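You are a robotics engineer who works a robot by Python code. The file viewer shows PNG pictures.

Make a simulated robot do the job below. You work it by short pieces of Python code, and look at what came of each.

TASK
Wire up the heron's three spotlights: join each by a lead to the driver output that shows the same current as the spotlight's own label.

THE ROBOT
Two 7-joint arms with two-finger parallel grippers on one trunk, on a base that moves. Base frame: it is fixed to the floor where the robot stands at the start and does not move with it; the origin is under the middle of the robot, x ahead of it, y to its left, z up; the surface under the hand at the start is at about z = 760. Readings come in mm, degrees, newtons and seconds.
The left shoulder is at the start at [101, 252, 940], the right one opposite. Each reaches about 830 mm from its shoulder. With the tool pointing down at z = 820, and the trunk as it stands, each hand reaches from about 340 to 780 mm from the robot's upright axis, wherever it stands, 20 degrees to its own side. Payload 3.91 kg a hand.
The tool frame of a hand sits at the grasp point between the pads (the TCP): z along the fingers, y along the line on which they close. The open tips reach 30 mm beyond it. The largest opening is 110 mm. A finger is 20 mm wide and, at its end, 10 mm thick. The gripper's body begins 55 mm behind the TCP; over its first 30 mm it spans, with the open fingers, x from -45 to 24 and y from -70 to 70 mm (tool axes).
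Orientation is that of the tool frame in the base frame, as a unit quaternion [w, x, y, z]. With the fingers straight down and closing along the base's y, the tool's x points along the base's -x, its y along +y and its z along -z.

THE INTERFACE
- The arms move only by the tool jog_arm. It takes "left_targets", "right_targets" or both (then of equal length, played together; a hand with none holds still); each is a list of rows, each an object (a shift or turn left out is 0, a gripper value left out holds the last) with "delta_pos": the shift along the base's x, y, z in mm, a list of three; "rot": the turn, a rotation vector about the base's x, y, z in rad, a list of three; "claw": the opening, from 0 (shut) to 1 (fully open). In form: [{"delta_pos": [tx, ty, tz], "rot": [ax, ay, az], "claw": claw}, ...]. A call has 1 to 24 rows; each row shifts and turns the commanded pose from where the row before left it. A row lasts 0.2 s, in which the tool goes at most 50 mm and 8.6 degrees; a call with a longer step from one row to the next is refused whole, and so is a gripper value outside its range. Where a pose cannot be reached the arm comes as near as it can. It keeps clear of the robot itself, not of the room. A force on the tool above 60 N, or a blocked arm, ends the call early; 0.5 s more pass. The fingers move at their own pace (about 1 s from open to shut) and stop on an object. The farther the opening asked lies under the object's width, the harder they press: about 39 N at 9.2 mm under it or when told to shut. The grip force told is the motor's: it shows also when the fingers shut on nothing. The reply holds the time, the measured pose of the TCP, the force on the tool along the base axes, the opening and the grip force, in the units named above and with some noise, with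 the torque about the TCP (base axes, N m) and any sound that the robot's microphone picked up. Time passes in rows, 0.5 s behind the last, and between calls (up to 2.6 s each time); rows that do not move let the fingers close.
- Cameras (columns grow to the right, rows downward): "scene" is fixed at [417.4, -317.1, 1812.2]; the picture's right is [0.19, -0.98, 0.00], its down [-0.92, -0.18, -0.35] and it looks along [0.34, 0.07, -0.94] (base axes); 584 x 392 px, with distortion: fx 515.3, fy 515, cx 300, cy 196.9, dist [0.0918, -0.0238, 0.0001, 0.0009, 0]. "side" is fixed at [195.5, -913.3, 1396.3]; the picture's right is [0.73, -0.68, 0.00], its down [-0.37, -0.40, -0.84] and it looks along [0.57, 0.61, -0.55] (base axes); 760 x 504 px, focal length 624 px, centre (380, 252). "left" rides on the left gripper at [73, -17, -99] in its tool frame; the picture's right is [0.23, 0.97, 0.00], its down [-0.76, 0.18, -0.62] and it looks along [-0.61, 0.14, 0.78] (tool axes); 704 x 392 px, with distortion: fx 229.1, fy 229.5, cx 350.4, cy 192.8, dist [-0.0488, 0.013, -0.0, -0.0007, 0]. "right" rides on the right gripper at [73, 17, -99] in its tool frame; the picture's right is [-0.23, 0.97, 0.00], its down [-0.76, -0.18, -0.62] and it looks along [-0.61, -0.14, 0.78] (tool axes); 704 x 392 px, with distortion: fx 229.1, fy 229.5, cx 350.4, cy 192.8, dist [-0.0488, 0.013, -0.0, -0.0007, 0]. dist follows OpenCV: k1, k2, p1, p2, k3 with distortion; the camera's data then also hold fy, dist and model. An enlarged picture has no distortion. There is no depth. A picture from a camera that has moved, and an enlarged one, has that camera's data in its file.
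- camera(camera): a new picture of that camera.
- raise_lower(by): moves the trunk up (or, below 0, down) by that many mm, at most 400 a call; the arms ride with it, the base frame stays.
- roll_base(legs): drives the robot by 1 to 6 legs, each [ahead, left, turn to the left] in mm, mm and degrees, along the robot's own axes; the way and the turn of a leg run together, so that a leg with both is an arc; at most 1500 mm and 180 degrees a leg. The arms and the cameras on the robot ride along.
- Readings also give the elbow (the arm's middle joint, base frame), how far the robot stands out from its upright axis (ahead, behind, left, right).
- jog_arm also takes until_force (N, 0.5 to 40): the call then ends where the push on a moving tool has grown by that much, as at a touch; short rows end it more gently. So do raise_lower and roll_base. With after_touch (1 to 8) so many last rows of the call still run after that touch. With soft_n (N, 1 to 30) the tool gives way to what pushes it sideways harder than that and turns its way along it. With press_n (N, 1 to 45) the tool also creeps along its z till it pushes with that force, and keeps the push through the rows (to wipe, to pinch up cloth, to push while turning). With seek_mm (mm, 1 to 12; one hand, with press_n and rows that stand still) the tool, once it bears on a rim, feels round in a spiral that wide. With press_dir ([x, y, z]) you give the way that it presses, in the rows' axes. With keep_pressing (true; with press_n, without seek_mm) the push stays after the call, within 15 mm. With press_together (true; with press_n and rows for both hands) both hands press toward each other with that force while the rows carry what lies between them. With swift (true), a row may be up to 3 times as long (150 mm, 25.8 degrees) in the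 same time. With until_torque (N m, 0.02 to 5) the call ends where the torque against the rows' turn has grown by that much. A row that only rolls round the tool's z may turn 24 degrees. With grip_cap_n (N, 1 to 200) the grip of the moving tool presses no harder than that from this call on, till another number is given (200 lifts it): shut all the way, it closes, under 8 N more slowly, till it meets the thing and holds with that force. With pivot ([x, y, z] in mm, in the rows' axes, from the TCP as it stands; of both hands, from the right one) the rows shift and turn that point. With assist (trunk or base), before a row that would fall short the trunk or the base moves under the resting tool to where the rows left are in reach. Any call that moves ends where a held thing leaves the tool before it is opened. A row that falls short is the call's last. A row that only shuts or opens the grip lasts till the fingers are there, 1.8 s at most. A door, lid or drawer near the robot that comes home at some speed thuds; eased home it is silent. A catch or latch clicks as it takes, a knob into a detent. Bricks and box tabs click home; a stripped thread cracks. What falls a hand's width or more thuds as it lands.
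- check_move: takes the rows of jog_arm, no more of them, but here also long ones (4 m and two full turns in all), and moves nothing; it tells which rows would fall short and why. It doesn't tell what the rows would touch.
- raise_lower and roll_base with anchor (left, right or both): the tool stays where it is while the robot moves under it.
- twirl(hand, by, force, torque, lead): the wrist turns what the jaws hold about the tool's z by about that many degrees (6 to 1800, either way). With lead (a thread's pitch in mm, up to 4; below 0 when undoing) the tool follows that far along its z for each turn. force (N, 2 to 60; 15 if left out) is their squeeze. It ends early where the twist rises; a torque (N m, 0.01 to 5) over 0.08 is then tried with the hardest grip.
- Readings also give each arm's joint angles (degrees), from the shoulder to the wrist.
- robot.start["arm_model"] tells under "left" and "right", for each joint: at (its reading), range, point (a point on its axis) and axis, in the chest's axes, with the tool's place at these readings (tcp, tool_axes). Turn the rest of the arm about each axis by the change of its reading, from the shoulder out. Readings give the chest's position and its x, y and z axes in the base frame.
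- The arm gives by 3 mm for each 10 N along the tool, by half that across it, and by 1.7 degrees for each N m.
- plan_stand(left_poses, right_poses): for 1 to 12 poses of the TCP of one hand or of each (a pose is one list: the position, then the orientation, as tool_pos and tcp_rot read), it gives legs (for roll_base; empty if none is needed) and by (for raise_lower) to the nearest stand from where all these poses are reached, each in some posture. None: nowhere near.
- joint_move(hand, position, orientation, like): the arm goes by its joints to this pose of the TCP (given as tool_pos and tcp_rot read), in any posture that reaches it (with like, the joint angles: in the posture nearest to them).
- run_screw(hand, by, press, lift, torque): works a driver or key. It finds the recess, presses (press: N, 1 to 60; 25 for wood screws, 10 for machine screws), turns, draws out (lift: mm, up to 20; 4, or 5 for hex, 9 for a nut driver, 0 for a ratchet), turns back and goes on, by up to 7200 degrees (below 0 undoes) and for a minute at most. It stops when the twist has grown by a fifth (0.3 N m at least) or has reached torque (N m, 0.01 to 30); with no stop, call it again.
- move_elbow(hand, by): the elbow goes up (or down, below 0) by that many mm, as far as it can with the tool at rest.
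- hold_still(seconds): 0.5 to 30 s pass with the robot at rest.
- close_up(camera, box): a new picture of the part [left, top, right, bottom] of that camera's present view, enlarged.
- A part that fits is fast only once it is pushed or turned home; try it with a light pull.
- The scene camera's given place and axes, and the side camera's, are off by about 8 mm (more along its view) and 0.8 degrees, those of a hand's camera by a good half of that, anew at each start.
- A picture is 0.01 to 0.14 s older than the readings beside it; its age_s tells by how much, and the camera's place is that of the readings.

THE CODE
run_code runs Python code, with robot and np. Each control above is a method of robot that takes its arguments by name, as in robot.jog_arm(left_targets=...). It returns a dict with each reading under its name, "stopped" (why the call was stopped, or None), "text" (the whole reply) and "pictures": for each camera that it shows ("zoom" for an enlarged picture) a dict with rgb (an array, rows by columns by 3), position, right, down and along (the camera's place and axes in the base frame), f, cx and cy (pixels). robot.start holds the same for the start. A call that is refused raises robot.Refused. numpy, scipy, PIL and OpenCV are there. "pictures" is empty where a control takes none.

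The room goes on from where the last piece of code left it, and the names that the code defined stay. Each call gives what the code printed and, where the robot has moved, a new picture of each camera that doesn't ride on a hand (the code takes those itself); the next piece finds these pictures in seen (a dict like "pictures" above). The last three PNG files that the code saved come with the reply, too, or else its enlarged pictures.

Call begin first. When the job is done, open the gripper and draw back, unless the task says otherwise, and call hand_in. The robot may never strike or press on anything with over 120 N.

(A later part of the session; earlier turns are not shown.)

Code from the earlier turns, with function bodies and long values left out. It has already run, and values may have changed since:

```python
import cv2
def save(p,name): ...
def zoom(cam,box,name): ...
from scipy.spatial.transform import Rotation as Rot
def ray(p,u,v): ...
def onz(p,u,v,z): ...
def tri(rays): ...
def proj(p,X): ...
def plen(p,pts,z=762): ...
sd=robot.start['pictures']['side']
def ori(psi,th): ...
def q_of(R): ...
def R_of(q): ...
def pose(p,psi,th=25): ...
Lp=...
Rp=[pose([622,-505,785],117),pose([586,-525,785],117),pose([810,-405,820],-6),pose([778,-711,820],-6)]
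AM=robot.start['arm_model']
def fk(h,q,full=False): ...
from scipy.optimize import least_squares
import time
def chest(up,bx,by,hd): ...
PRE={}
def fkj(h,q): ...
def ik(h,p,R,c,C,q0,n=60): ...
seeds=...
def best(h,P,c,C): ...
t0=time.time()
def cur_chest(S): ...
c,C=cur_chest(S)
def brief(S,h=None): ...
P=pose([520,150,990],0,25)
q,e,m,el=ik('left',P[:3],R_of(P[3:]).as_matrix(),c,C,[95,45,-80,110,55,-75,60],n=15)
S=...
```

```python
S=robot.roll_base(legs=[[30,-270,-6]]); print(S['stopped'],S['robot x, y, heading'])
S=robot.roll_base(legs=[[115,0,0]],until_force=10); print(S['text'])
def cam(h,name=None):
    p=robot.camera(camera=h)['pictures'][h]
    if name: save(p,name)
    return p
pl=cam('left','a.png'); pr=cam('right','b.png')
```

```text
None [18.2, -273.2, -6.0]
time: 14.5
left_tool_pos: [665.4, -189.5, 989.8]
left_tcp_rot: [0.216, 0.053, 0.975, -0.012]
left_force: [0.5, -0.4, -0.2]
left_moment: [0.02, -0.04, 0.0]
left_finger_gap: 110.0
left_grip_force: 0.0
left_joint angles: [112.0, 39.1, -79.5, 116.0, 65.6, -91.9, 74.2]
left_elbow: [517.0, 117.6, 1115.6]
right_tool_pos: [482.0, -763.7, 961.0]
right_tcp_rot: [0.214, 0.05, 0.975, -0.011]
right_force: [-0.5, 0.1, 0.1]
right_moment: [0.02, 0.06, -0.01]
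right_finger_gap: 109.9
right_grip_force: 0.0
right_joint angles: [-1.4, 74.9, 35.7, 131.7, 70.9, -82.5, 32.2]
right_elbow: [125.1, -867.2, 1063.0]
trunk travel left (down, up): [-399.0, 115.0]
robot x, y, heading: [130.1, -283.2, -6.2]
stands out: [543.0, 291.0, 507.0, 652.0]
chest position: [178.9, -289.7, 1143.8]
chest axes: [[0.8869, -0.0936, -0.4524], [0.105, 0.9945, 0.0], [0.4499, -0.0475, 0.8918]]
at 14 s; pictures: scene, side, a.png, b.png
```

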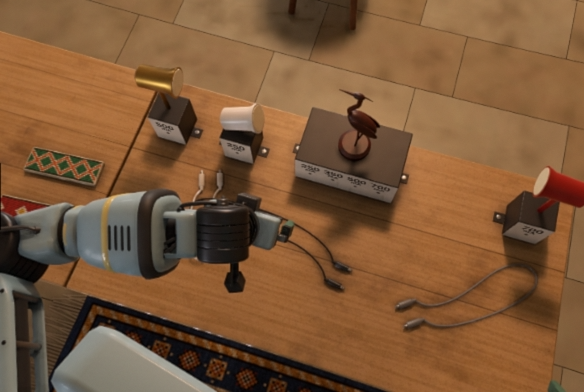

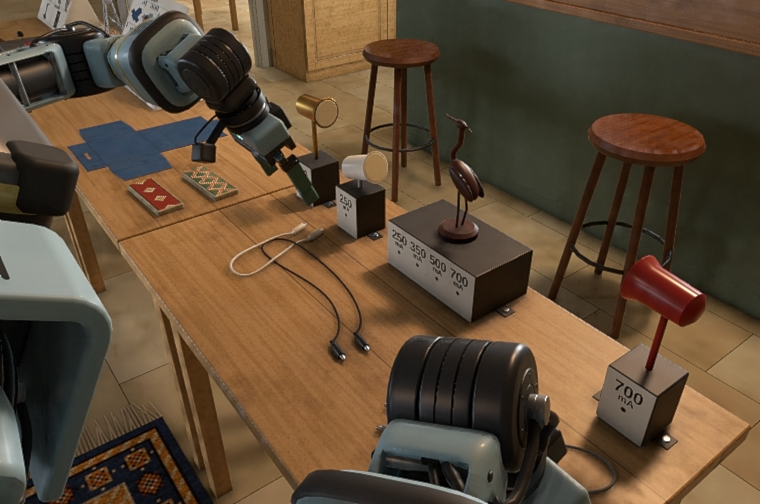

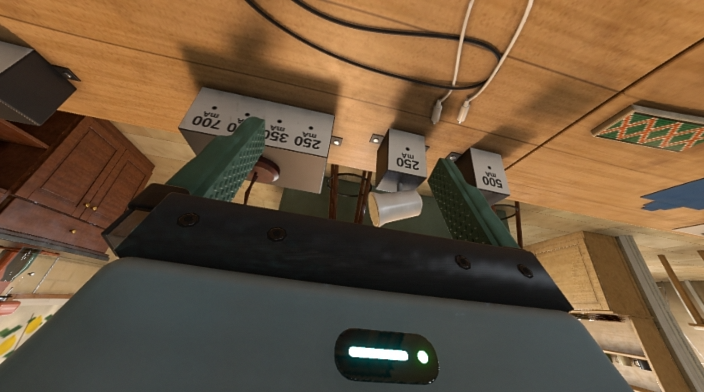

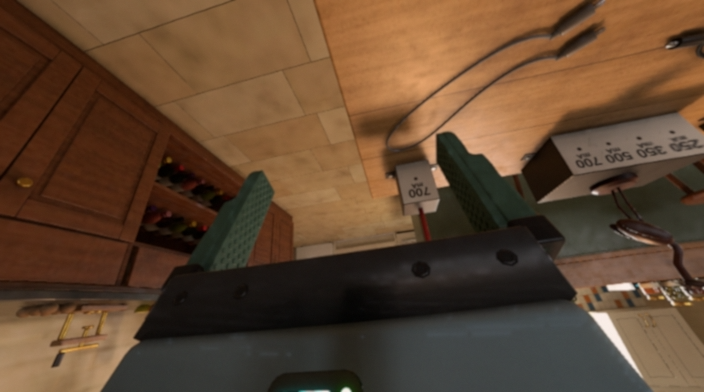

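```python
def tp(S,h): return np.array(S[h+'_tool_pos'],float),R_of(S[h+'_tcp_rot'])
def rows_to(h,p,R,step=30,rstep=6,claw=None):
    p0,R0=tp(S,h); d=np.array(p,float)-p0; rv=(R*R0.inv()).as_rotvec()
    n=int(max(1,np.ceil(np.linalg.norm(d)/step),np.ceil(np.degrees(np.linalg.norm(rv))/rstep)))
    rows=[{'delta_pos':(d/n).tolist(),'rot':(rv/n).tolist()} for i in range(n)]
    if claw is not None: rows[0]['claw']=claw
    return rows
def jog(h,rows,**kw):
    global S
    S=robot.jog_arm(**{h+'_targets':rows},**kw)
    if S['stopped']: print('STOPPED:',S['stopped'])
    return S
def goto(h,p,R,step=30,rstep=6,claw=None,fix=0,**kw):
    rows=rows_to(h,p,R,step,rstep,claw)
    for i in range(0,len(rows),24):
        jog(h,rows[i:i+24],**kw)
        if S['stopped']: return False
    for k in range(fix):
        jog(h,rows_to(h,p,R,step,rstep),**kw)
    return True
H0={'L500':[884.2,69.2,790.4],'L250':[866.9,-91.3,790.7],'D250':[849,-256.6,791.1],'D350':[843.4,-307.4,791.7],'D500':[837.7,-357.5,792],'D700':[833,-407.6,791.3],'L700':[801.2,-713.5,789.3]}
H0={k:np.array(v) for k,v in H0.items()}
goto('left',[700,-170,880],ori(-6,25)); brief(S,'left'); print(S['text'])
pl=cam('left','a.png')
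for k in H0: print(k,proj(pl,H0[k]))
u,v=proj(pl,H0['D250']); z=zoom('left',[u-58,v-33,u+58,v+33],'b.png'); print({a:v for a,v in z.items() if a!='rgb'},proj(z,H0['D250']))
```

```text
left p [ 699.5 -170.4  880.4] psi -6.3 th 25.1 roll -0.1 F [-0.1 -0.5  0.7] gap 110.0 grip 0.1 q [102.  40. -86. 108.  54. -79.  70.] stopped None
time: 15.6
left_tool_pos: [699.5, -170.4, 880.4]
left_tcp_rot: [0.217, 0.053, 0.975, -0.013]
left_force: [-0.1, -0.5, 0.7]
left_moment: [0.0, 0.0, -0.01]
left_finger_gap: 110.0
left_grip_force: 0.1
left_joint angles: [101.6, 40.5, -85.5, 108.0, 54.0, -79.1, 69.6]
left_elbow: [503.2, 122.3, 1068.1]
right_tool_pos: [481.3, -765.0, 960.3]
right_tcp_rot: [0.217, 0.05, 0.975, -0.011]
right_force: [-0.4, 0.0, 0.1]
right_moment: [-0.02, 0.01, 0.0]
right_finger_gap: 109.9
right_grip_force: 0.0
right_joint angles: [-1.5, 74.9, 35.6, 131.7, 70.8, -82.4, 32.2]
right_elbow: [123.1, -864.3, 1061.6]
left joints allow a turn about the tool's z of: [260.0, -170.0]
trunk travel left (down, up): [-399.0, 115.0]
robot x, y, heading: [129.8, -283.2, -6.2]
stands out: [575.0, 291.0, 511.0, 652.0]
chest position: [177.9, -288.0, 1145.7]
chest axes: [[0.8876, -0.0937, -0.4511], [0.105, 0.9945, -0.0001], [0.4486, -0.0473, 0.8925]]
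L500 [499.43 213.5 ]
L250 [399.81 194.98]
D250 [277.57 172.48]
D350 [236.5  165.26]
D500 [194.71 157.65]
D700 [152.48 149.65]
L700 [-276.     67.47]
{'position': array([ 590.2, -174.5,  937.3]), 'right': array([-0.1 ,  0.99, -0.1 ]), 'down': array([0.44, 0.13, 0.89]), 'along': array([ 0.89,  0.05, -0.45]), 'f': 1334.7, 'cx': 782.1, 'cy': 315.3, 'age_s': 0.111} [355.86 196.53]
at 16 s; pictures: scene, side, a.png, b.png
```

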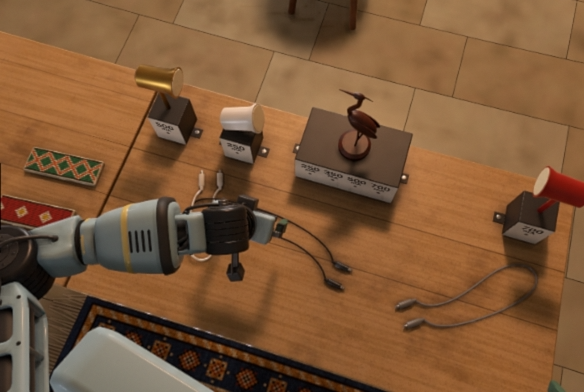

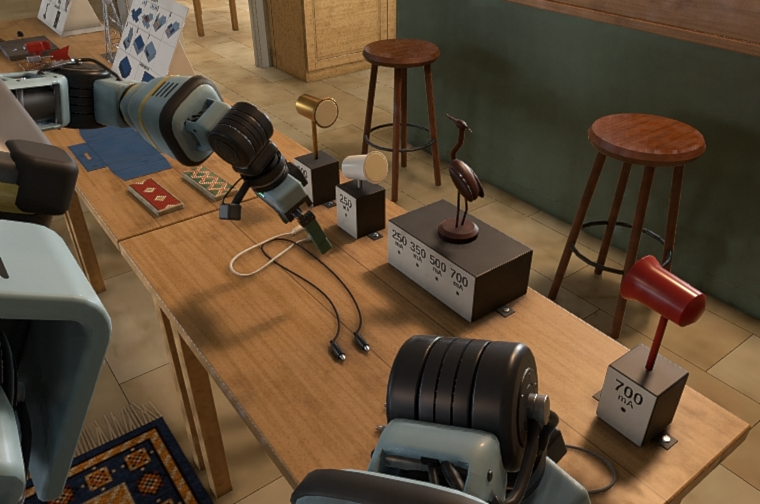

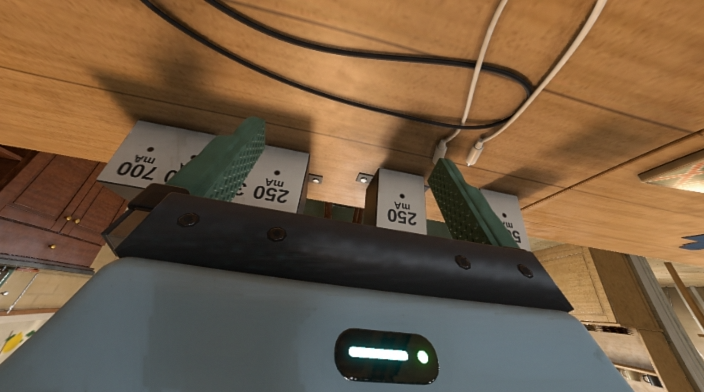

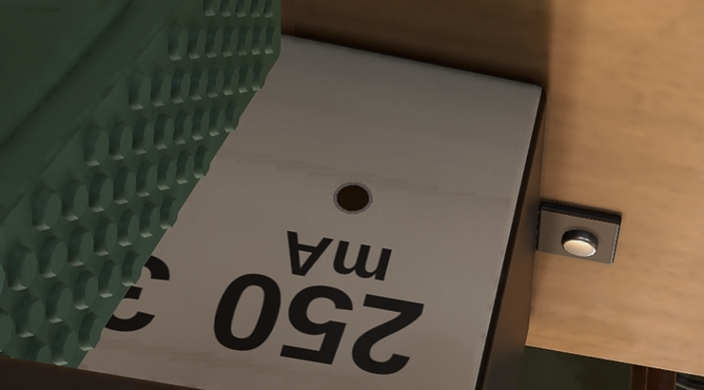

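```python
def zoom_at(c,pfull,X,name=None,k=6):
    u,v=proj(pfull,X); Hh,W=pfull['rgb'].shape[:2]; w,hh=W/k/2,Hh/k/2
    u=np.clip(u,w,W-w); v=np.clip(v,hh,Hh-hh)
    z=robot.close_up(camera=c,box=[float(u-w),float(v-hh),float(u+w),float(v+hh)])['pictures']['zoom']
    if name: save(z,name)
    return z
def find_hole(z,X,tol=9,uv=None):
    g=cv2.GaussianBlur(cv2.cvtColor(np.asarray(z['rgb']).astype(np.uint8),cv2.COLOR_RGB2GRAY).astype(np.float32),(0,0),1.0)
    u,v=proj(z,X) if uv is None else uv
    dist=(np.array(X)-z['position'])@z['along']; s=z['f']/dist
    r=int((tol+6)*s); x0,y0=max(0,int(u-r)),max(0,int(v-r)); sub=g[y0:int(v+r),x0:int(u+r)]
    if sub.size<100: return None
    bg=np.percentile(sub,70); lo=np.percentile(sub,2); 
    m=(sub<lo+0.4*(bg-lo)).astype(np.uint8)
    cs,_=cv2.findContours(m,cv2.RETR_EXTERNAL,cv2.CHAIN_APPROX_NONE); out=[]
    for cn in cs:
        if len(cn)<15: continue
        a=cv2.contourArea(cn); e=cv2.fitEllipse(cn); ea=np.pi*e[1][0]*e[1][1]/4
        P=cn[:,0,:]
        if P.min()==0 or P[:,0].max()==sub.shape[1]-1 or P[:,1].max()==sub.shape[0]-1: continue
        mm=np.zeros_like(m); cv2.drawContours(mm,[cn],-1,1,-1); fill=m[mm>0].mean()
        if ea>0 and 0.95<a/ea<1.05 and fill>0.97 and 4.5<max(e[1])/s<11 and min(e[1])/s>2.5:
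            cu,cv_=e[0][0]+x0,e[0][1]+y0
            out.append((np.hypot(cu-u,cv_-v)/s,cu,cv_,max(e[1])/s,min(e[1])/s))
    out=[o for o in out if o[0]<tol]
    return min(out) if out else None
OBS=[]
def meta(z): return {a:v for a,v in z.items() if a!='rgb'}
def observe(h,keys,HH=None):
    HH=HH or H0; p=cam(h); res=[]
    for k in keys:
        Xc=HH[k]-p['position']
        if Xc@p['along']<0.5*np.linalg.norm(Xc): continue
        u,v=proj(p,HH[k])
        if not(20<u<684 and 15<v<260): continue
        z=zoom_at(h,p,HH[k]); f=find_hole(z,HH[k])
        if f: OBS.append((h,k,meta(z),f[1],f[2])); res.append((k,round(f[0],1),round(f[3],1),round(f[4],1)))
    print(res); return p
keys=['L500','L250','D250','D350','D500','D700']
observe('left',keys)
for p,psi,th in [([760,-300,860],-6,25),([740,-350,900],10,15),([740,-250,880],-30,25),([680,-250,860],-6,40),([700,-120,950],-6,15),([780,-85,860],-6,25),([760,0,880],15,25),([790,70,860],-6,25),([740,40,900],-30,25),([680,-20,900],-6,35)]:
    if not goto('left',p,ori(psi,th)): break
    S=robot.hold_still(seconds=0.5); brief(S,'left'); pl=observe('left',keys)
save(pl,'a.png')
```

```text
[('L500', np.float64(8.0), np.float64(7.3), np.float64(4.7)), ('L250', np.float64(3.4), np.float64(6.8), np.float64(5.5)), ('D250', np.float64(0.8), np.float64(7.0), np.float64(5.7)), ('D700', np.float64(2.8), np.float64(8.1), np.float64(5.1))]
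left p [ 759.4 -299.8  860. ] psi -5.8 th 24.9 roll -0.0 F [-0.1  0.1  0.7] gap 110.0 grip 0.1 q [102.  15. -86.  79.  53. -77.  67.] stopped None
[('D250', np.float64(3.8), np.float64(6.8), np.float64(5.4)), ('D350', np.float64(3.4), np.float64(6.8), np.float64(5.5)), ('D500', np.float64(3.4), np.float64(7.0), np.float64(5.5))]
left p [ 739.8 -350.   899.4] psi 10.0 th 14.9 roll 0.5 F [ 0.4 -0.5  0.3] gap 110.0 grip 0.1 q [106.   3. -82.  65.  62. -90.  77.] stopped None
[('D250', np.float64(7.4), np.float64(6.8), np.float64(4.1)), ('D350', np.float64(6.4), np.float64(6.7), np.float64(4.3)), ('D500', np.float64(5.3), np.float64(6.8), np.float64(4.5)), ('D700', np.float64(4.2), np.float64(7.3), np.float64(4.6))]
left p [ 740.  -249.5  880.2] psi -30.1 th 25.4 roll -0.1 F [ 0.5 -0.1  0.9] gap 110.0 grip 0.1 q [102.  30. -83.  92.  61. -70.  41.] stopped None
[('D250', np.float64(1.4), np.float64(6.8), np.float64(5.4)), ('D350', np.float64(1.2), np.float64(6.7), np.float64(5.2)), ('D500', np.float64(1.4), np.float64(6.7), np.float64(5.0)), ('D700', np.float64(2.5), np.float64(6.7), np.float64(4.6))]
left p [ 679.3 -251.   860.7] psi -6.0 th 39.7 roll -0.3 F [ 0.1  0.7 -0.3] gap 110.0 grip 0.0 q [ 94.  30. -87. 111.  30. -83.  84.] stopped None
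[('D250', np.float64(1.8), np.float64(6.7), np.float64(6.2)), ('D350', np.float64(1.2), np.float64(6.7), np.float64(6.2)), ('D500', np.float64(0.4), np.float64(6.9), np.float64(6.1))]
left p [ 700.3 -118.3  949.4] psi -6.1 th 15.2 roll 0.0 F [-0.2  0.1 -0.4] gap 110.0 grip 0.0 q [105.  45. -75. 105.  71. -90.  58.] stopped None
[('L250', np.float64(2.6), np.float64(6.6), np.float64(4.7)), ('D500', np.float64(4.5), np.float64(8.0), np.float64(4.3)), ('D700', np.float64(5.5), np.float64(8.4), np.float64(4.1))]
left p [779.2 -86.4 860.9] psi -6.2 th 24.5 roll -0.1 F [-0.7  0.5  0.1] gap 110.0 grip 0.0 q [ 97.  44. -79.  91.  58. -71.  49.] stopped None
[('L500', np.float64(7.3), np.float64(7.2), np.float64(4.7)), ('L250', np.float64(1.1), np.float64(6.9), np.float64(5.6)), ('D250', np.float64(8.3), np.float64(8.3), np.float64(5.2))]
left p [760.9   0.5 879. ] psi 15.2 th 25.2 roll 0.4 F [ 0.5  0.1 -0.2] gap 110.0 grip 0.1 q [ 97.  54. -77.  97.  55. -78.  66.] stopped None
[('L500', np.float64(2.5), np.float64(6.7), np.float64(4.8)), ('L250', np.float64(4.5), np.float64(8.1), np.float64(5.4))]
left p [790.9  71.1 860.2] psi -5.8 th 25.1 roll -0.0 F [-0.2 -0.7  0. ] gap 110.0 grip 0.1 q [ 95.  59. -76.  84.  68. -61.  28.] stopped None
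[('L500', np.float64(1.5), np.float64(6.8), np.float64(5.7)), ('L250', np.float64(8.2), np.float64(8.1), np.float64(5.3))]
left p [739.8  40.6 899.8] psi -30.1 th 24.7 roll -0.3 F [1.1 0.7 0. ] gap 110.0 grip 0.1 q [ 96.  66. -74.  97.  79. -64.   6.] stopped None
[('L500', np.float64(1.2), np.float64(7.0), np.float64(5.4)), ('L250', np.float64(4.5), np.float64(6.6), np.float64(4.9)), ('D500', np.float64(5.4), np.float64(7.3), np.float64(3.6)), ('D700', np.float64(6.5), np.float64(7.3), np.float64(3.4))]
left p [680.1 -19.7 901.6] psi -5.8 th 35.3 roll -0.1 F [ 0.   0.4 -0.3] gap 110.0 grip 0.0 q [ 92.  68. -77. 123.  47. -68.  61.] stopped None
[('L500', np.float64(1.9), np.float64(6.7), np.float64(5.7)), ('L250', np.float64(3.1), np.float64(6.8), np.float64(5.9)), ('D250', np.float64(5.9), np.float64(7.6), np.float64(5.8)), ('D350', np.float64(5.5), np.float64(7.9), np.float64(5.6)), ('D500', np.float64(5.9), np.float64(8.1), np.float64(5.5)), ('D700', np.float64(7.4), np.float64(8.5), np.float64(5.4))]
at 35 s; pictures: scene, side, a.png
```

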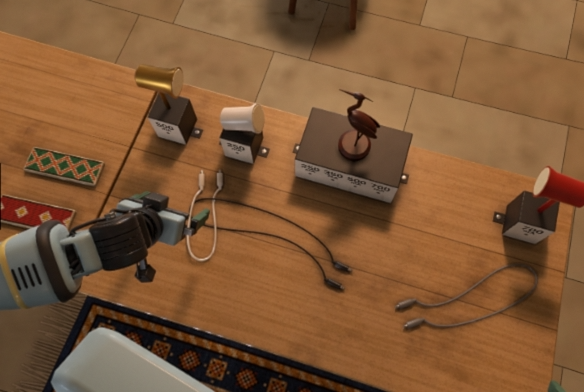

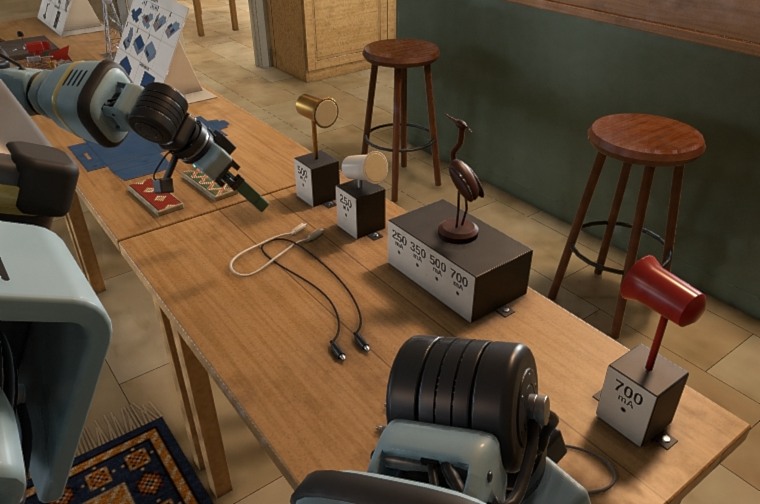

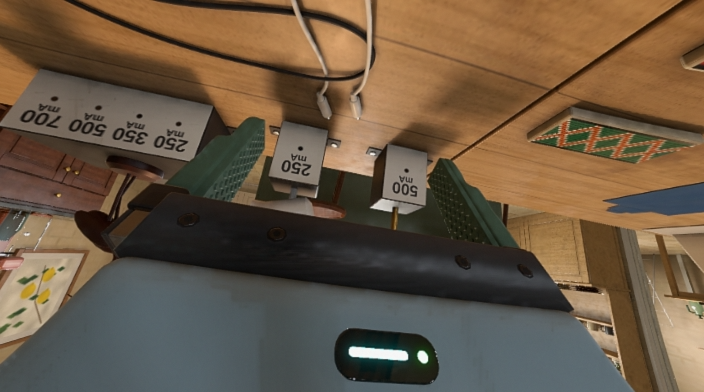

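```python
CAL={'left':np.zeros(6),'right':np.zeros(6),'side':np.zeros(6),'scene':np.zeros(6)}
def corr(z,c,x=None):
    x=CAL[c] if x is None else x
    M=np.column_stack([z['right'],z['down'],z['along']]); M2=M@Rot.from_rotvec(x[3:]).as_matrix()
    o=dict(z); o['position']=np.array(z['position'])+M@x[:3]; o['right'],o['down'],o['along']=M2.T
    return o
def fit(h,keys,obs,fixed=None):
    def res(x,pr=True):
        r=[]
        for hh,k,z,u,v in obs:
            X=x[6+3*keys.index(k):9+3*keys.index(k)] if k in keys else fixed[k]
            zz=corr(z,h,x[:6]); d=(X-zz['position'])@zz['along']
            r+=list((proj(zz,X)-[u,v])*d/z['f']/0.4)
        return np.r_[r,x[:3]/4,x[3:6]/np.radians(0.5)]
    x0=np.r_[np.zeros(6),np.ravel([H0[k] for k in keys])]
    s=least_squares(res,x0,loss='soft_l1',x_scale=np.r_[1,1,1,.005,.005,.005,np.ones(3*len(keys))])
    sd=np.sqrt(np.diag(np.linalg.inv(s.jac.T@s.jac)))
    print('cal',s.x[:3],np.degrees(s.x[3:6]),'sd',sd[:3],np.degrees(sd[3:6])); print('rms mm',np.sqrt(np.mean(s.fun[:-6]**2))*.4,'max',np.abs(s.fun[:-6]).max()*.4)
    HH={k:s.x[6+3*i:9+3*i] for i,k in enumerate(keys)}
    for i,k in enumerate(keys): print(k,HH[k],sd[6+3*i:9+3*i])
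    return s.x[:6],HH,s
CAL['left'],H,s=fit('left',keys,[o for o in OBS if o[0]=='left'])
print((s.fun[:-6]*.4).reshape(-1,2).T)
P=np.array([H[k] for k in keys]); print('face angle',np.degrees(np.arctan(np.polyfit(P[:,1],P[:,0],1)[0])), np.degrees(np.arctan(np.polyfit(P[2:,1],P[2:,0],1)[0])), np.linalg.norm(np.diff(P,axis=0),axis=1))
```

```text
cal [-2.24  1.77  2.67] [ 0.32 -0.22  0.08] sd [0.74 1.25 0.76] [0.11 0.09 0.05]
rms mm 0.5779086583893777 max 1.686298545166773
L500 [877.01  64.45 796.25] [0.73 0.64 1.5 ]
L250 [859.95 -94.48 795.7 ] [0.58 0.62 1.39]
D250 [ 841.14 -257.85  796.19] [0.58 0.71 1.34]
D350 [ 836.32 -307.47  795.71] [0.65 0.7  1.34]
D500 [ 831.11 -356.96  795.34] [0.63 0.68 1.31]
D700 [ 825.94 -406.23  795.38] [0.65 0.71 1.37]
[[ 0.3  -0.06 -0.62 -1.04  1.35  1.1   1.13 -0.25 -0.36 -0.26  0.13 -0.66 -0.45 -0.13  0.3   0.46  0.12  0.01  0.04 -0.11 -0.   -0.94  0.16  0.41
   0.   -0.39 -0.27 -0.22 -0.06 -0.02 -0.37 -0.23  1.37  0.91 -0.08  0.08  0.3   0.41]
 [-0.15 -0.44 -0.48 -0.72  1.69  1.48  1.31 -0.93 -0.88 -0.84 -0.45 -0.03 -0.03 -0.09  0.1   0.33  0.17 -0.03  0.86  0.88  1.12  0.08  0.1   0.27
   0.32  0.17 -0.06 -0.1   0.09  0.   -0.12  0.1  -0.2  -0.35 -0.1  -0.15 -0.19  0.02]]
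face angle 6.228984961432089 5.865077457045466 [159.84 164.45  49.86  49.76  49.55]
at 35 s; pictures: none, as the robot has not moved
```

```python
goto('left',[600,-200,880],ori(-60,25),claw=28/110)
goto('left',[590,-250,815],ori(-100,25),fix=1); brief(S,'left')
pl=cam('left','a.png')
jog('left',[{'delta_pos':[0,0,-2]}]*24,until_force=3); brief(S,'left')
S=robot.hold_still(seconds=0.6); brief(S,'left'); p_touch=tp(S,'left')
zs=zoom_at('side',sd,p_touch[0]+[0,0,-20],'b.png')
```

```text
left p [ 590.8 -250.8  814.2] psi -100.1 th 25.3 roll 0.0 F [-0.6  0.2 -0.6] gap 28.5 grip 0.1 q [ 94.  39. -87. 106.  82. -62. -29.] stopped None
STOPPED: stopped in row 14 (left hand): the force on the tool changed by as much as was asked; the commanded pose now lies on the row's line, as far along as the tool got
left p [ 590.3 -249.3  791.2] psi -100.1 th 25.3 roll 0.0 F [ 0.3 -0.9  0.4] gap 28.5 grip 0.1 q [ 92.  38. -89. 104.  80. -59. -30.] stopped stopped in row 14 (left hand): the force on the tool changed by as much as was asked; the commanded pose now lies on the row's line, as far along as the tool got
left p [ 590.3 -249.3  791.2] psi -100.1 th 25.3 roll 0.0 F [ 0.5 -0.4  0.7] gap 28.5 grip 0.1 q [ 92.  38. -89. 104.  80. -59. -30.] stopped None
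at 44 s; pictures: scene, side, a.png, b.png
```

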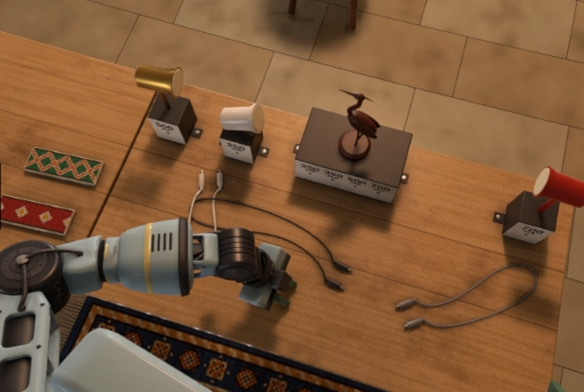

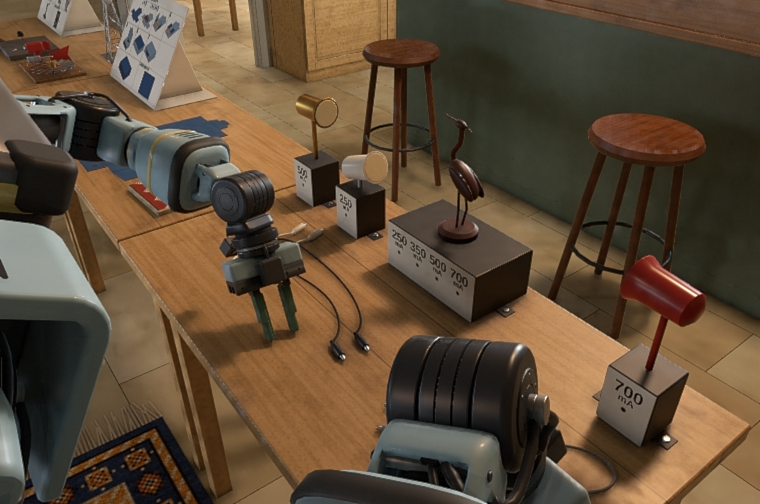

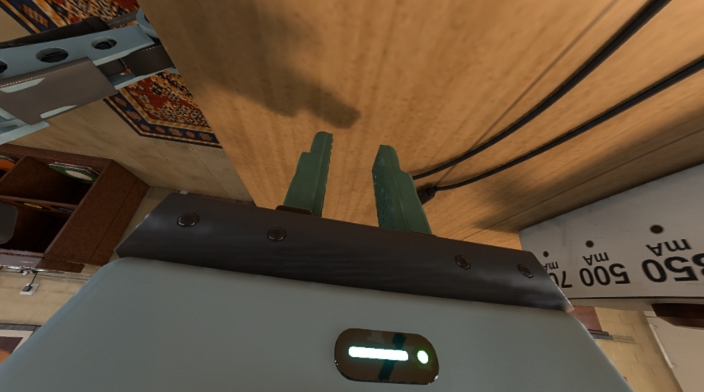

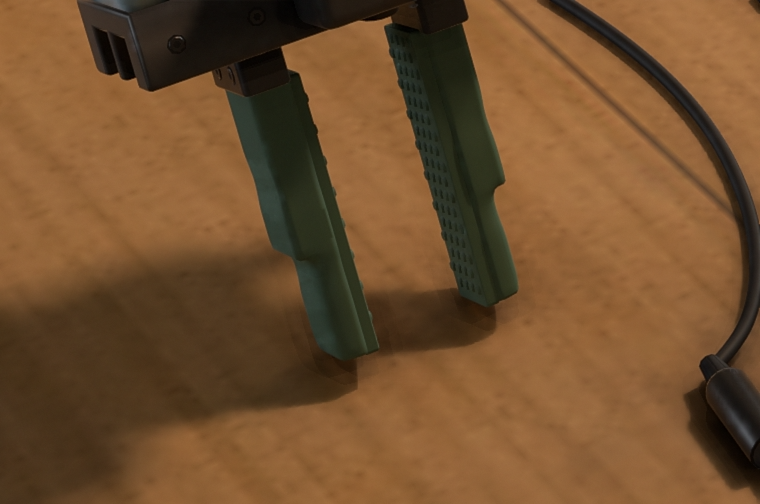

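```python
still=lambda n=3:[{'delta_pos':[0,0,0]}]*n
for i in range(3):
    jog('left',[{'delta_pos':[0,0,-0.7]}]+still(4)); brief(S,'left')
    if S['left_force'][2]>6: break
zt=zoom('left',[295,115,412,180],'a.png'); St=S
jog('left',[{'delta_pos':[0,0,15]}]*2+still(2)); brief(S,'left')
p,R=tp(St,'left')
for sx in(-10,10):
    for sy in (-14.25,14.25):
        X=p+R.apply([sx,sy,30]); print(sx,sy,proj(zt,X),proj(corr(zt,'left'),X))
```

```text
left p [ 590.3 -249.5  791.2] psi -100.0 th 24.9 roll -0.1 F [0.2 0.2 2.9] gap 28.5 grip 0.0 q [ 93.  38. -89. 104.  80. -59. -30.] stopped None
left p [ 590.3 -249.5  791.2] psi -100.0 th 24.9 roll -0.1 F [0.1 0.3 2.2] gap 28.5 grip 0.0 q [ 93.  38. -89. 104.  80. -59. -30.] stopped None
left p [ 590.3 -249.5  791.2] psi -100.0 th 25.0 roll -0.0 F [0.3 0.4 4.9] gap 28.6 grip 0.1 q [ 93.  38. -89. 104.  80. -59. -30.] stopped None
left p [ 590.1 -250.9  819.9] psi -100.0 th 24.9 roll -0.1 F [0.  0.7 0.5] gap 28.6 grip 0.1 q [ 95.  38. -88. 107.  82. -62. -28.] stopped None
-10 -14.25 [191.95 313.17] [215.19 301.89]
-10 14.25 [441.58 361.66] [468.68 351.26]
10 -14.25 [224.25 148.63] [249.55 132.71]
10 14.25 [494.3  205.95] [524.03 191.09]
at 48 s; pictures: scene, side, a.png
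```

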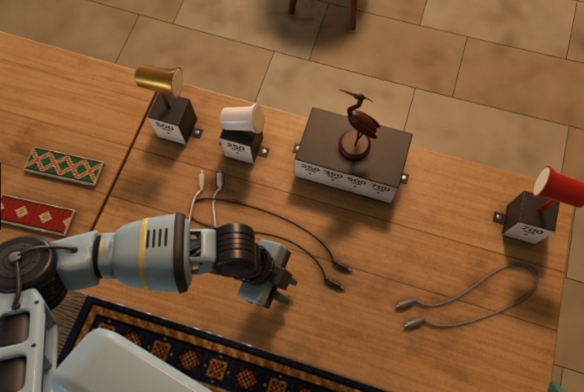

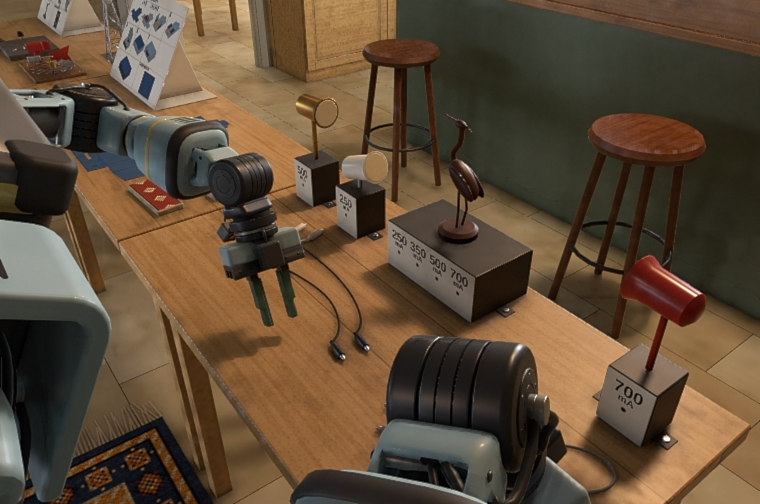

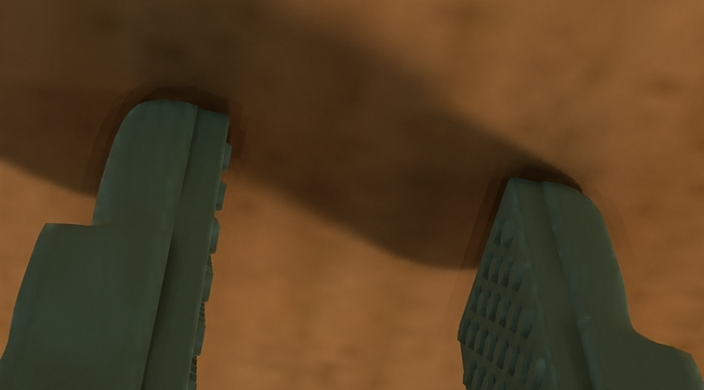

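```python
fx={'f1':p+R.apply([10,-14.6,30]),'f2':p+R.apply([10,14.6,30]),'f3':p+R.apply([-10,14.6,30])}
# use the picture's own pose to place the corners (mount given in tool frame)
FOBS=[('left','f1',meta(zt),230,115),('left','f2',meta(zt),510,178),('left','f3',meta(zt),458,340)]
CAL['left'],H,s=fit('left',keys,[o for o in OBS if o[0]=='left']+FOBS*3,fx)
print((s.fun[:-6]*.4).reshape(-1,2).T[:,-3:])
Mt=R.as_matrix().T
print('mount',Mt@(zt['position']-p),Mt@zt['right'],Mt@zt['down'],Mt@zt['along'])
goto('left',[660,-330,835],ori(-100,25)); S=robot.hold_still(seconds=0.5); brief(S,'left')
pl=cam('left','a.png'); zb=zoom_at('left',corr(pl,'left'),[663,-358,766],'b.png',k=5)
```

```text
cal [-0.62  3.35  2.96] [ 0.39 -0.24  0.05] sd [0.27 0.32 0.59] [0.12 0.09 0.05]
rms mm 0.5407567963866402 max 1.7571417014285313
L500 [877.36  65.94 797.21] [0.88 0.44 0.71]
L250 [860.58 -92.87 796.6 ] [0.53 0.33 0.55]
D250 [ 841.57 -256.2   797.26] [0.6  0.44 0.58]
D350 [ 836.62 -305.8   796.85] [0.68 0.43 0.62]
D500 [ 831.7  -355.33  796.33] [0.72 0.47 0.61]
D700 [ 826.51 -404.48  796.44] [0.59 0.44 0.69]
[[ 0.02  0.24 -0.01]
 [ 0.22 -0.03 -0.09]]
mount [ 71.35 -17.36 -97.81] [ 0.23  0.97 -0.  ] [-0.76  0.18 -0.62] [-0.61  0.14  0.78]
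left p [ 659.4 -330.3  832.8] psi -100.2 th 25.1 roll 0.3 F [-0.1  0.6  0.4] gap 28.6 grip 0.1 q [ 98.  22. -85.  84.  87. -65. -36.] stopped None
at 50 s; pictures: scene, side, a.png, b.png
```

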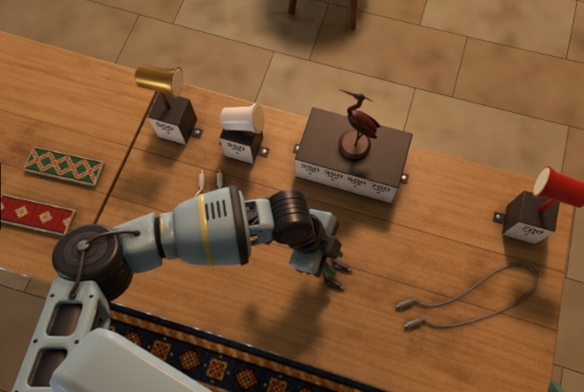

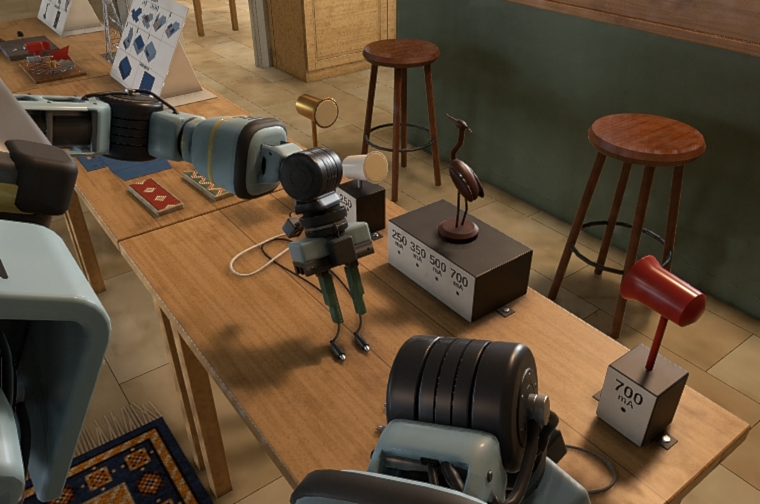

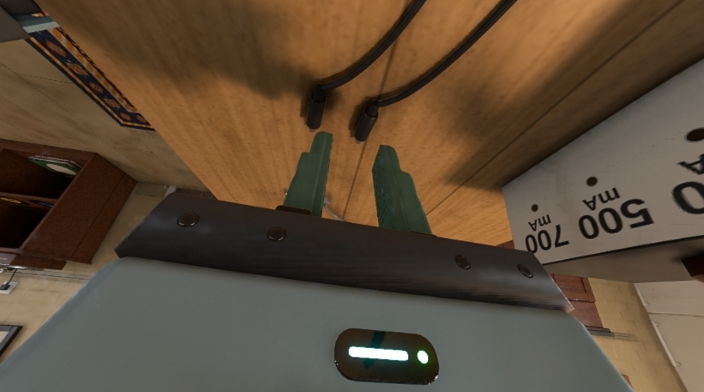

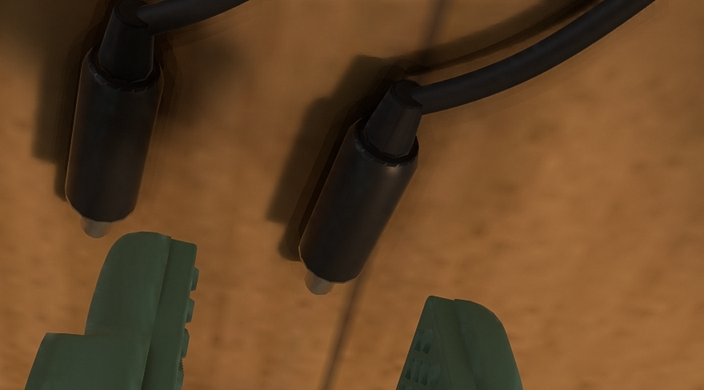

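```python
for i in range(4):
    r=robot.camera(camera='left'); z=r['pictures']['left']
    if 'left_tool_pos' in r:
        p,R=tp(r,'left'); print('cam call',p,r['left_tcp_rot'])
    else: print(r.keys(), r['text'])
    S=robot.hold_still(seconds=0.5); p,R=tp(S,'left'); Mt=R.as_matrix().T
    print(p,S['left_tcp_rot'],z['position'],'mount',Mt@(z['position']-p),np.array2string(Mt@z['along'],precision=4))
zc=corr(zb,'left')
for n,uv in [('tip',(319,286)),('front',(331,258)),('rear',(391,143)),('relief',(406,94)),('tip2',(96,228)),('front2',(101,198)),('rear2',(122,70))]: print(n,onz(zc,*uv,766.5))
print(np.linalg.norm(onz(zc,347,130,766.5)-onz(zc,416,166,766.5)))
```

```text
dict_keys(['stopped', 'text', 'taken', 'pictures']) taken
[ 660.  -329.7  833.3] [0.141, 0.749, 0.626, -0.165] [ 661.  -221.1  892.1] mount [ 72.04 -17.91 -98.7 ] [-0.6087  0.142   0.7807]
dict_keys(['stopped', 'text', 'taken', 'pictures']) taken
[ 660.  -329.7  833.3] [0.141, 0.749, 0.626, -0.165] [ 660.9 -221.   892.1] mount [ 72.11 -18.02 -98.74] [-0.6087  0.1419  0.7807]
dict_keys(['stopped', 'text', 'taken', 'pictures']) taken
[ 660.  -329.7  833.3] [0.141, 0.749, 0.626, -0.165] [ 661.  -221.   892.1] mount [ 72.12 -17.93 -98.75] [-0.6085  0.142   0.7808]
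dict_keys(['stopped', 'text', 'taken', 'pictures']) taken
[ 660.  -329.7  833.3] [0.141, 0.749, 0.626, -0.165] [ 661.  -221.   892.1] mount [ 72.12 -17.93 -98.75] [-0.6086  0.142   0.7807]
tip [ 659.25 -379.21  766.5 ]
front [ 660.86 -371.73  766.5 ]
rear [ 668.03 -345.55  766.5 ]
relief [ 669.11 -336.43  766.5 ]
tip2 [ 621.2 -369.6  766.5]
front2 [ 622.9  -362.41  766.5 ]
rear2 [ 628.96 -336.61  766.5 ]
12.316940652655623
at 52 s; pictures: scene, side
```

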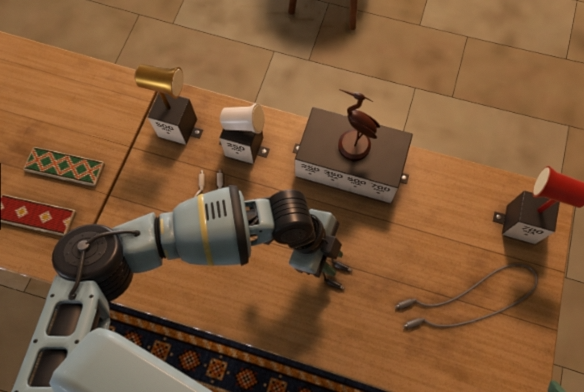

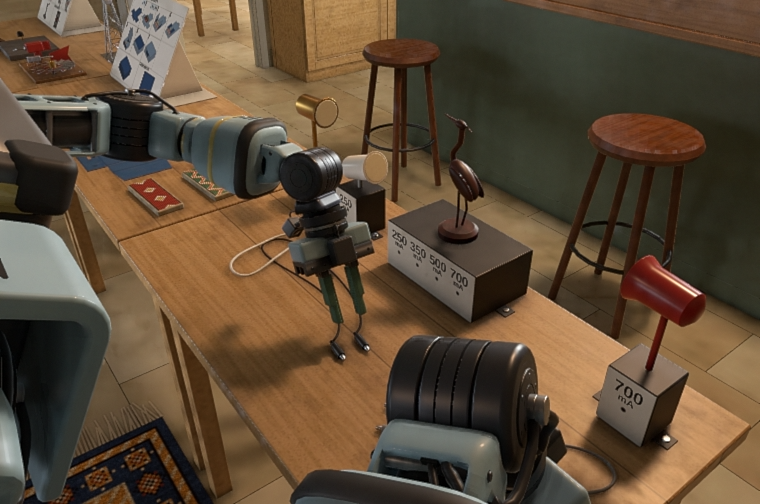

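```python
def hv(psi): return np.array([np.cos(np.radians(psi)),np.sin(np.radians(psi)),0])
ZG=792.0
cb=np.array([664.4,-358.6,0]); psi=-103.5
pg=cb-12.7*hv(psi); pg[2]=ZG
goto('left',pg+[0,0,18],ori(psi,25),step=15,fix=1); brief(S,'left')
goto('left',pg,ori(psi,25),step=4,until_force=5); brief(S,'left')
pl=cam('left'); zt=zoom('left',[295,125,412,190],'a.png'); zs=zoom_at('side',sd,pg+[0,-12,-25],'b.png')
zc=corr(zt,'left'); print(pg)
```

```text
left p [ 668.4 -345.3  809.9] psi -103.3 th 24.9 roll -0.1 F [-0.4 -0.3  0.3] gap 28.6 grip 0.0 q [ 96.  17. -85.  76.  88. -65. -43.] stopped None
left p [ 665.8 -347.8  792.5] psi -103.8 th 24.8 roll 0.4 F [ 0.7 -0.2 -0.9] gap 28.6 grip 0.0 q [ 95.  16. -86.  75.  87. -64. -44.] stopped None
[ 667.36 -346.25  792.  ]
at 54 s; pictures: scene, side, a.png, b.png
```

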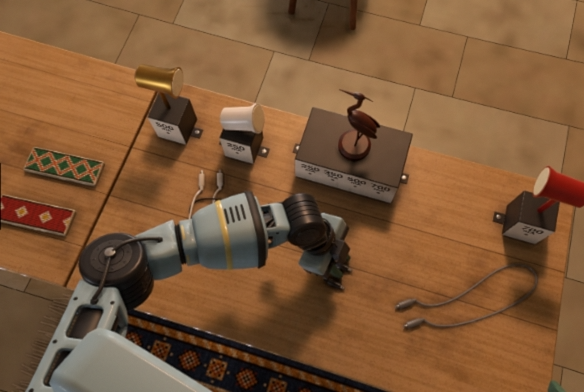

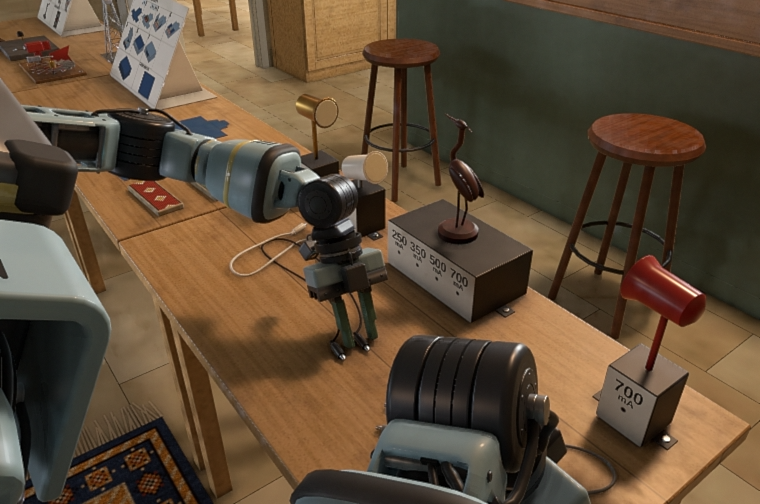

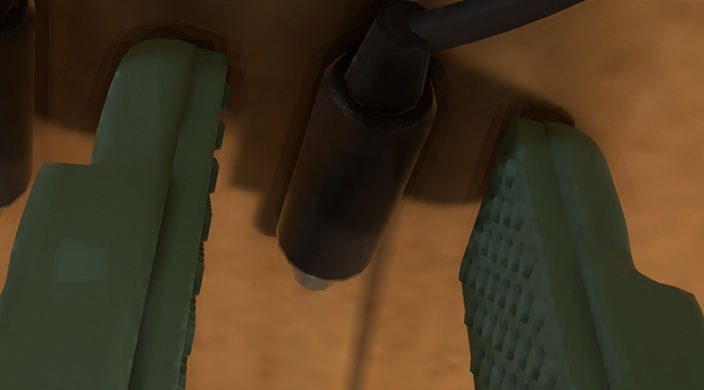

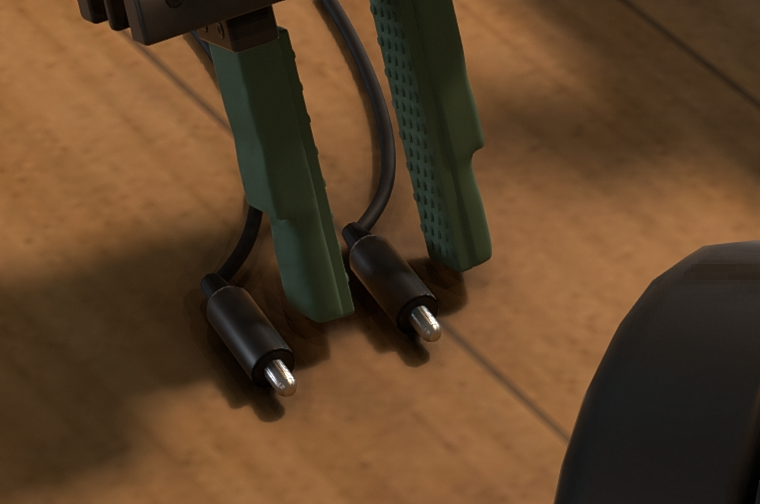

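```python
jog('left',[{'delta_pos':[0,0,-0.4],'claw':16/110}]+still(2))
jog('left',[{'claw':0.0}]+still(3)); brief(S,'left'); Sg=S
zt=zoom('left',[295,125,412,190],'c.png')
jog('left',[{'delta_pos':[0,0,10]}]*3+still(3)); brief(S,'left')
zt=zoom('left',[295,125,412,190],'a.png'); zs=zoom_at('side',sd,tp(S,'left')[0]+[0,-12,-25],'b.png')
```

```text
left p [ 666.6 -347.4  791.7] psi -103.7 th 25.3 roll 0.6 F [ 0.1 -0.8 -0.1] gap 10.6 grip 38.5 q [ 94.  17. -86.  75.  87. -63. -44.] stopped None
left p [ 667.  -346.6  820.9] psi -103.9 th 25.3 roll 0.5 F [0.9 0.2 0.3] gap 10.6 grip 38.9 q [ 97.  18. -85.  78.  89. -65. -42.] stopped None
at 58 s; pictures: scene, side, c.png, a.png, b.png
```

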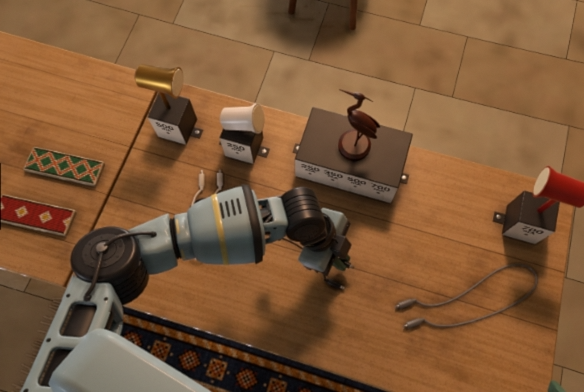

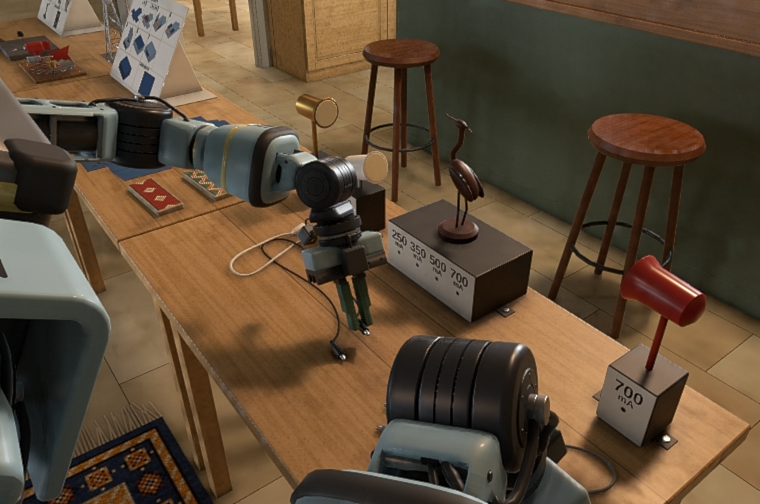

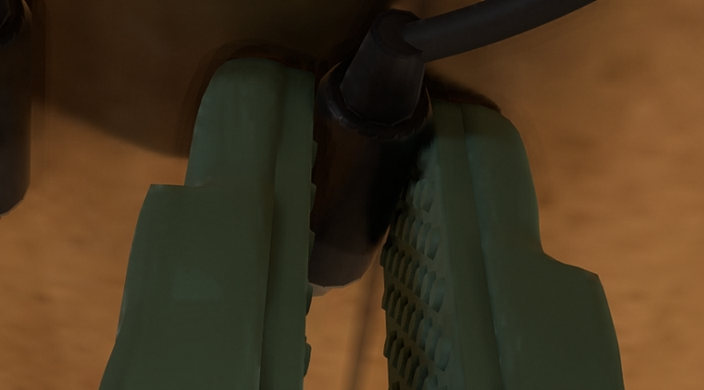

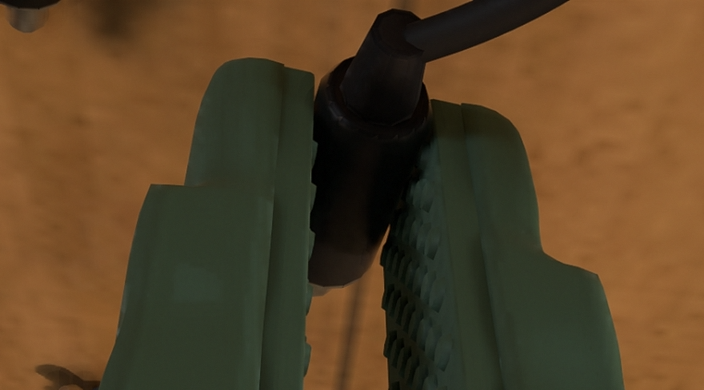

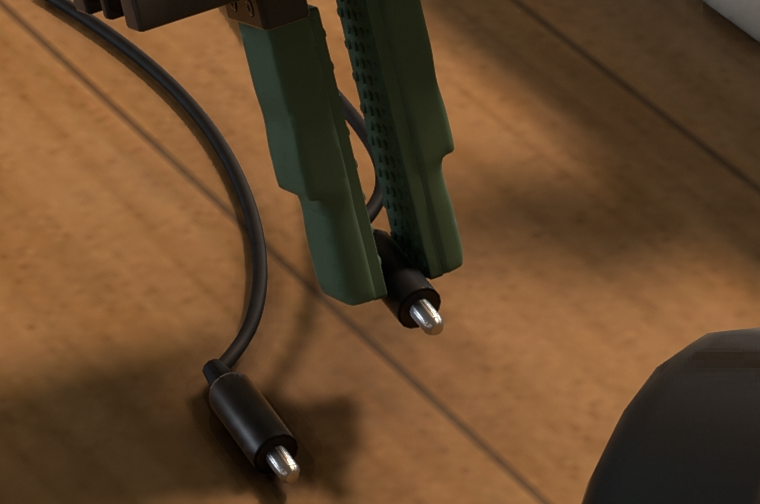

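```python
goto('left',[670,-290,940],ori(-90,25),step=25)
goto('left',[680,-130,1020],ori(-50,25),step=25); brief(S,'left')
zs=zoom('side',[200,120,420,370],'a.png'); pl=cam('left','b.png')
```

```text
left p [ 679.9 -131.2 1019.7] psi -49.9 th 24.8 roll -0.2 F [-0.5  0.3  0.5] gap 10.6 grip 39.4 q [113.  54. -76. 111.  86. -77.  13.] stopped None
at 62 s; pictures: scene, side, a.png, b.png
```

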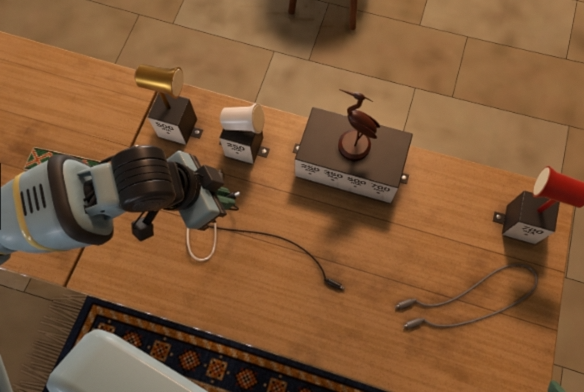

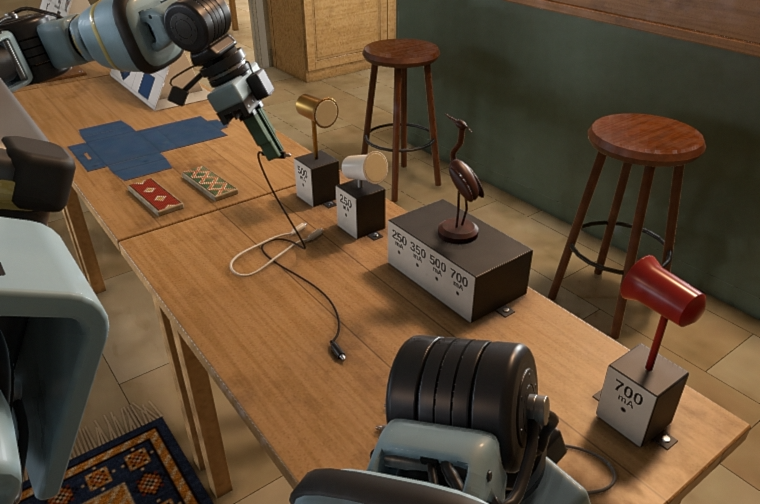

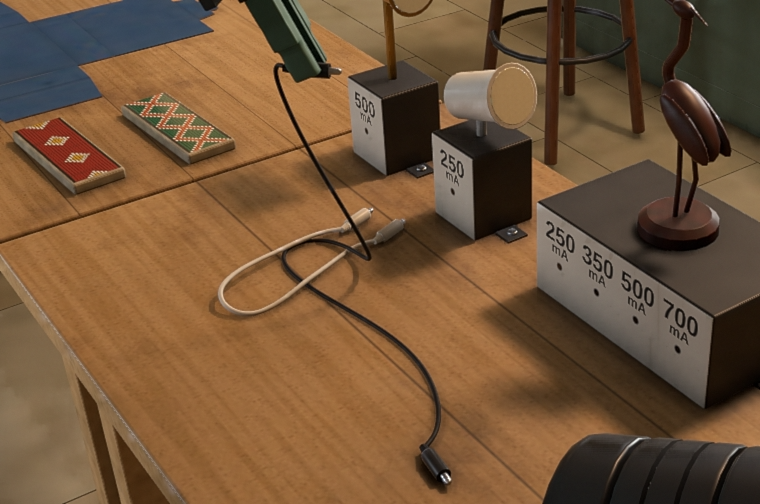

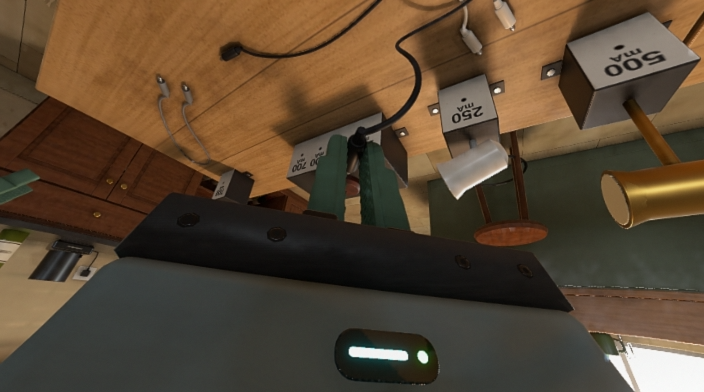

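```python
goto('left',[680,-30,1080],ori(-25,25),step=20)
goto('left',[680,110,1060],ori(-10,25),step=20); brief(S,'left')
zs=zoom('side',[180,120,400,370],'a.png'); zs=zoom('scene',[130,130,310,280],'b.png')
```

```text
left p [ 678.8  111.4 1059.8] psi -10.1 th 25.3 roll 0.0 F [ 0.3 -1.  -0.2] gap 10.6 grip 39.1 q [115.  80. -72. 108.  84. -83.  24.] stopped None
at 65 s; pictures: scene, side, a.png, b.png
```

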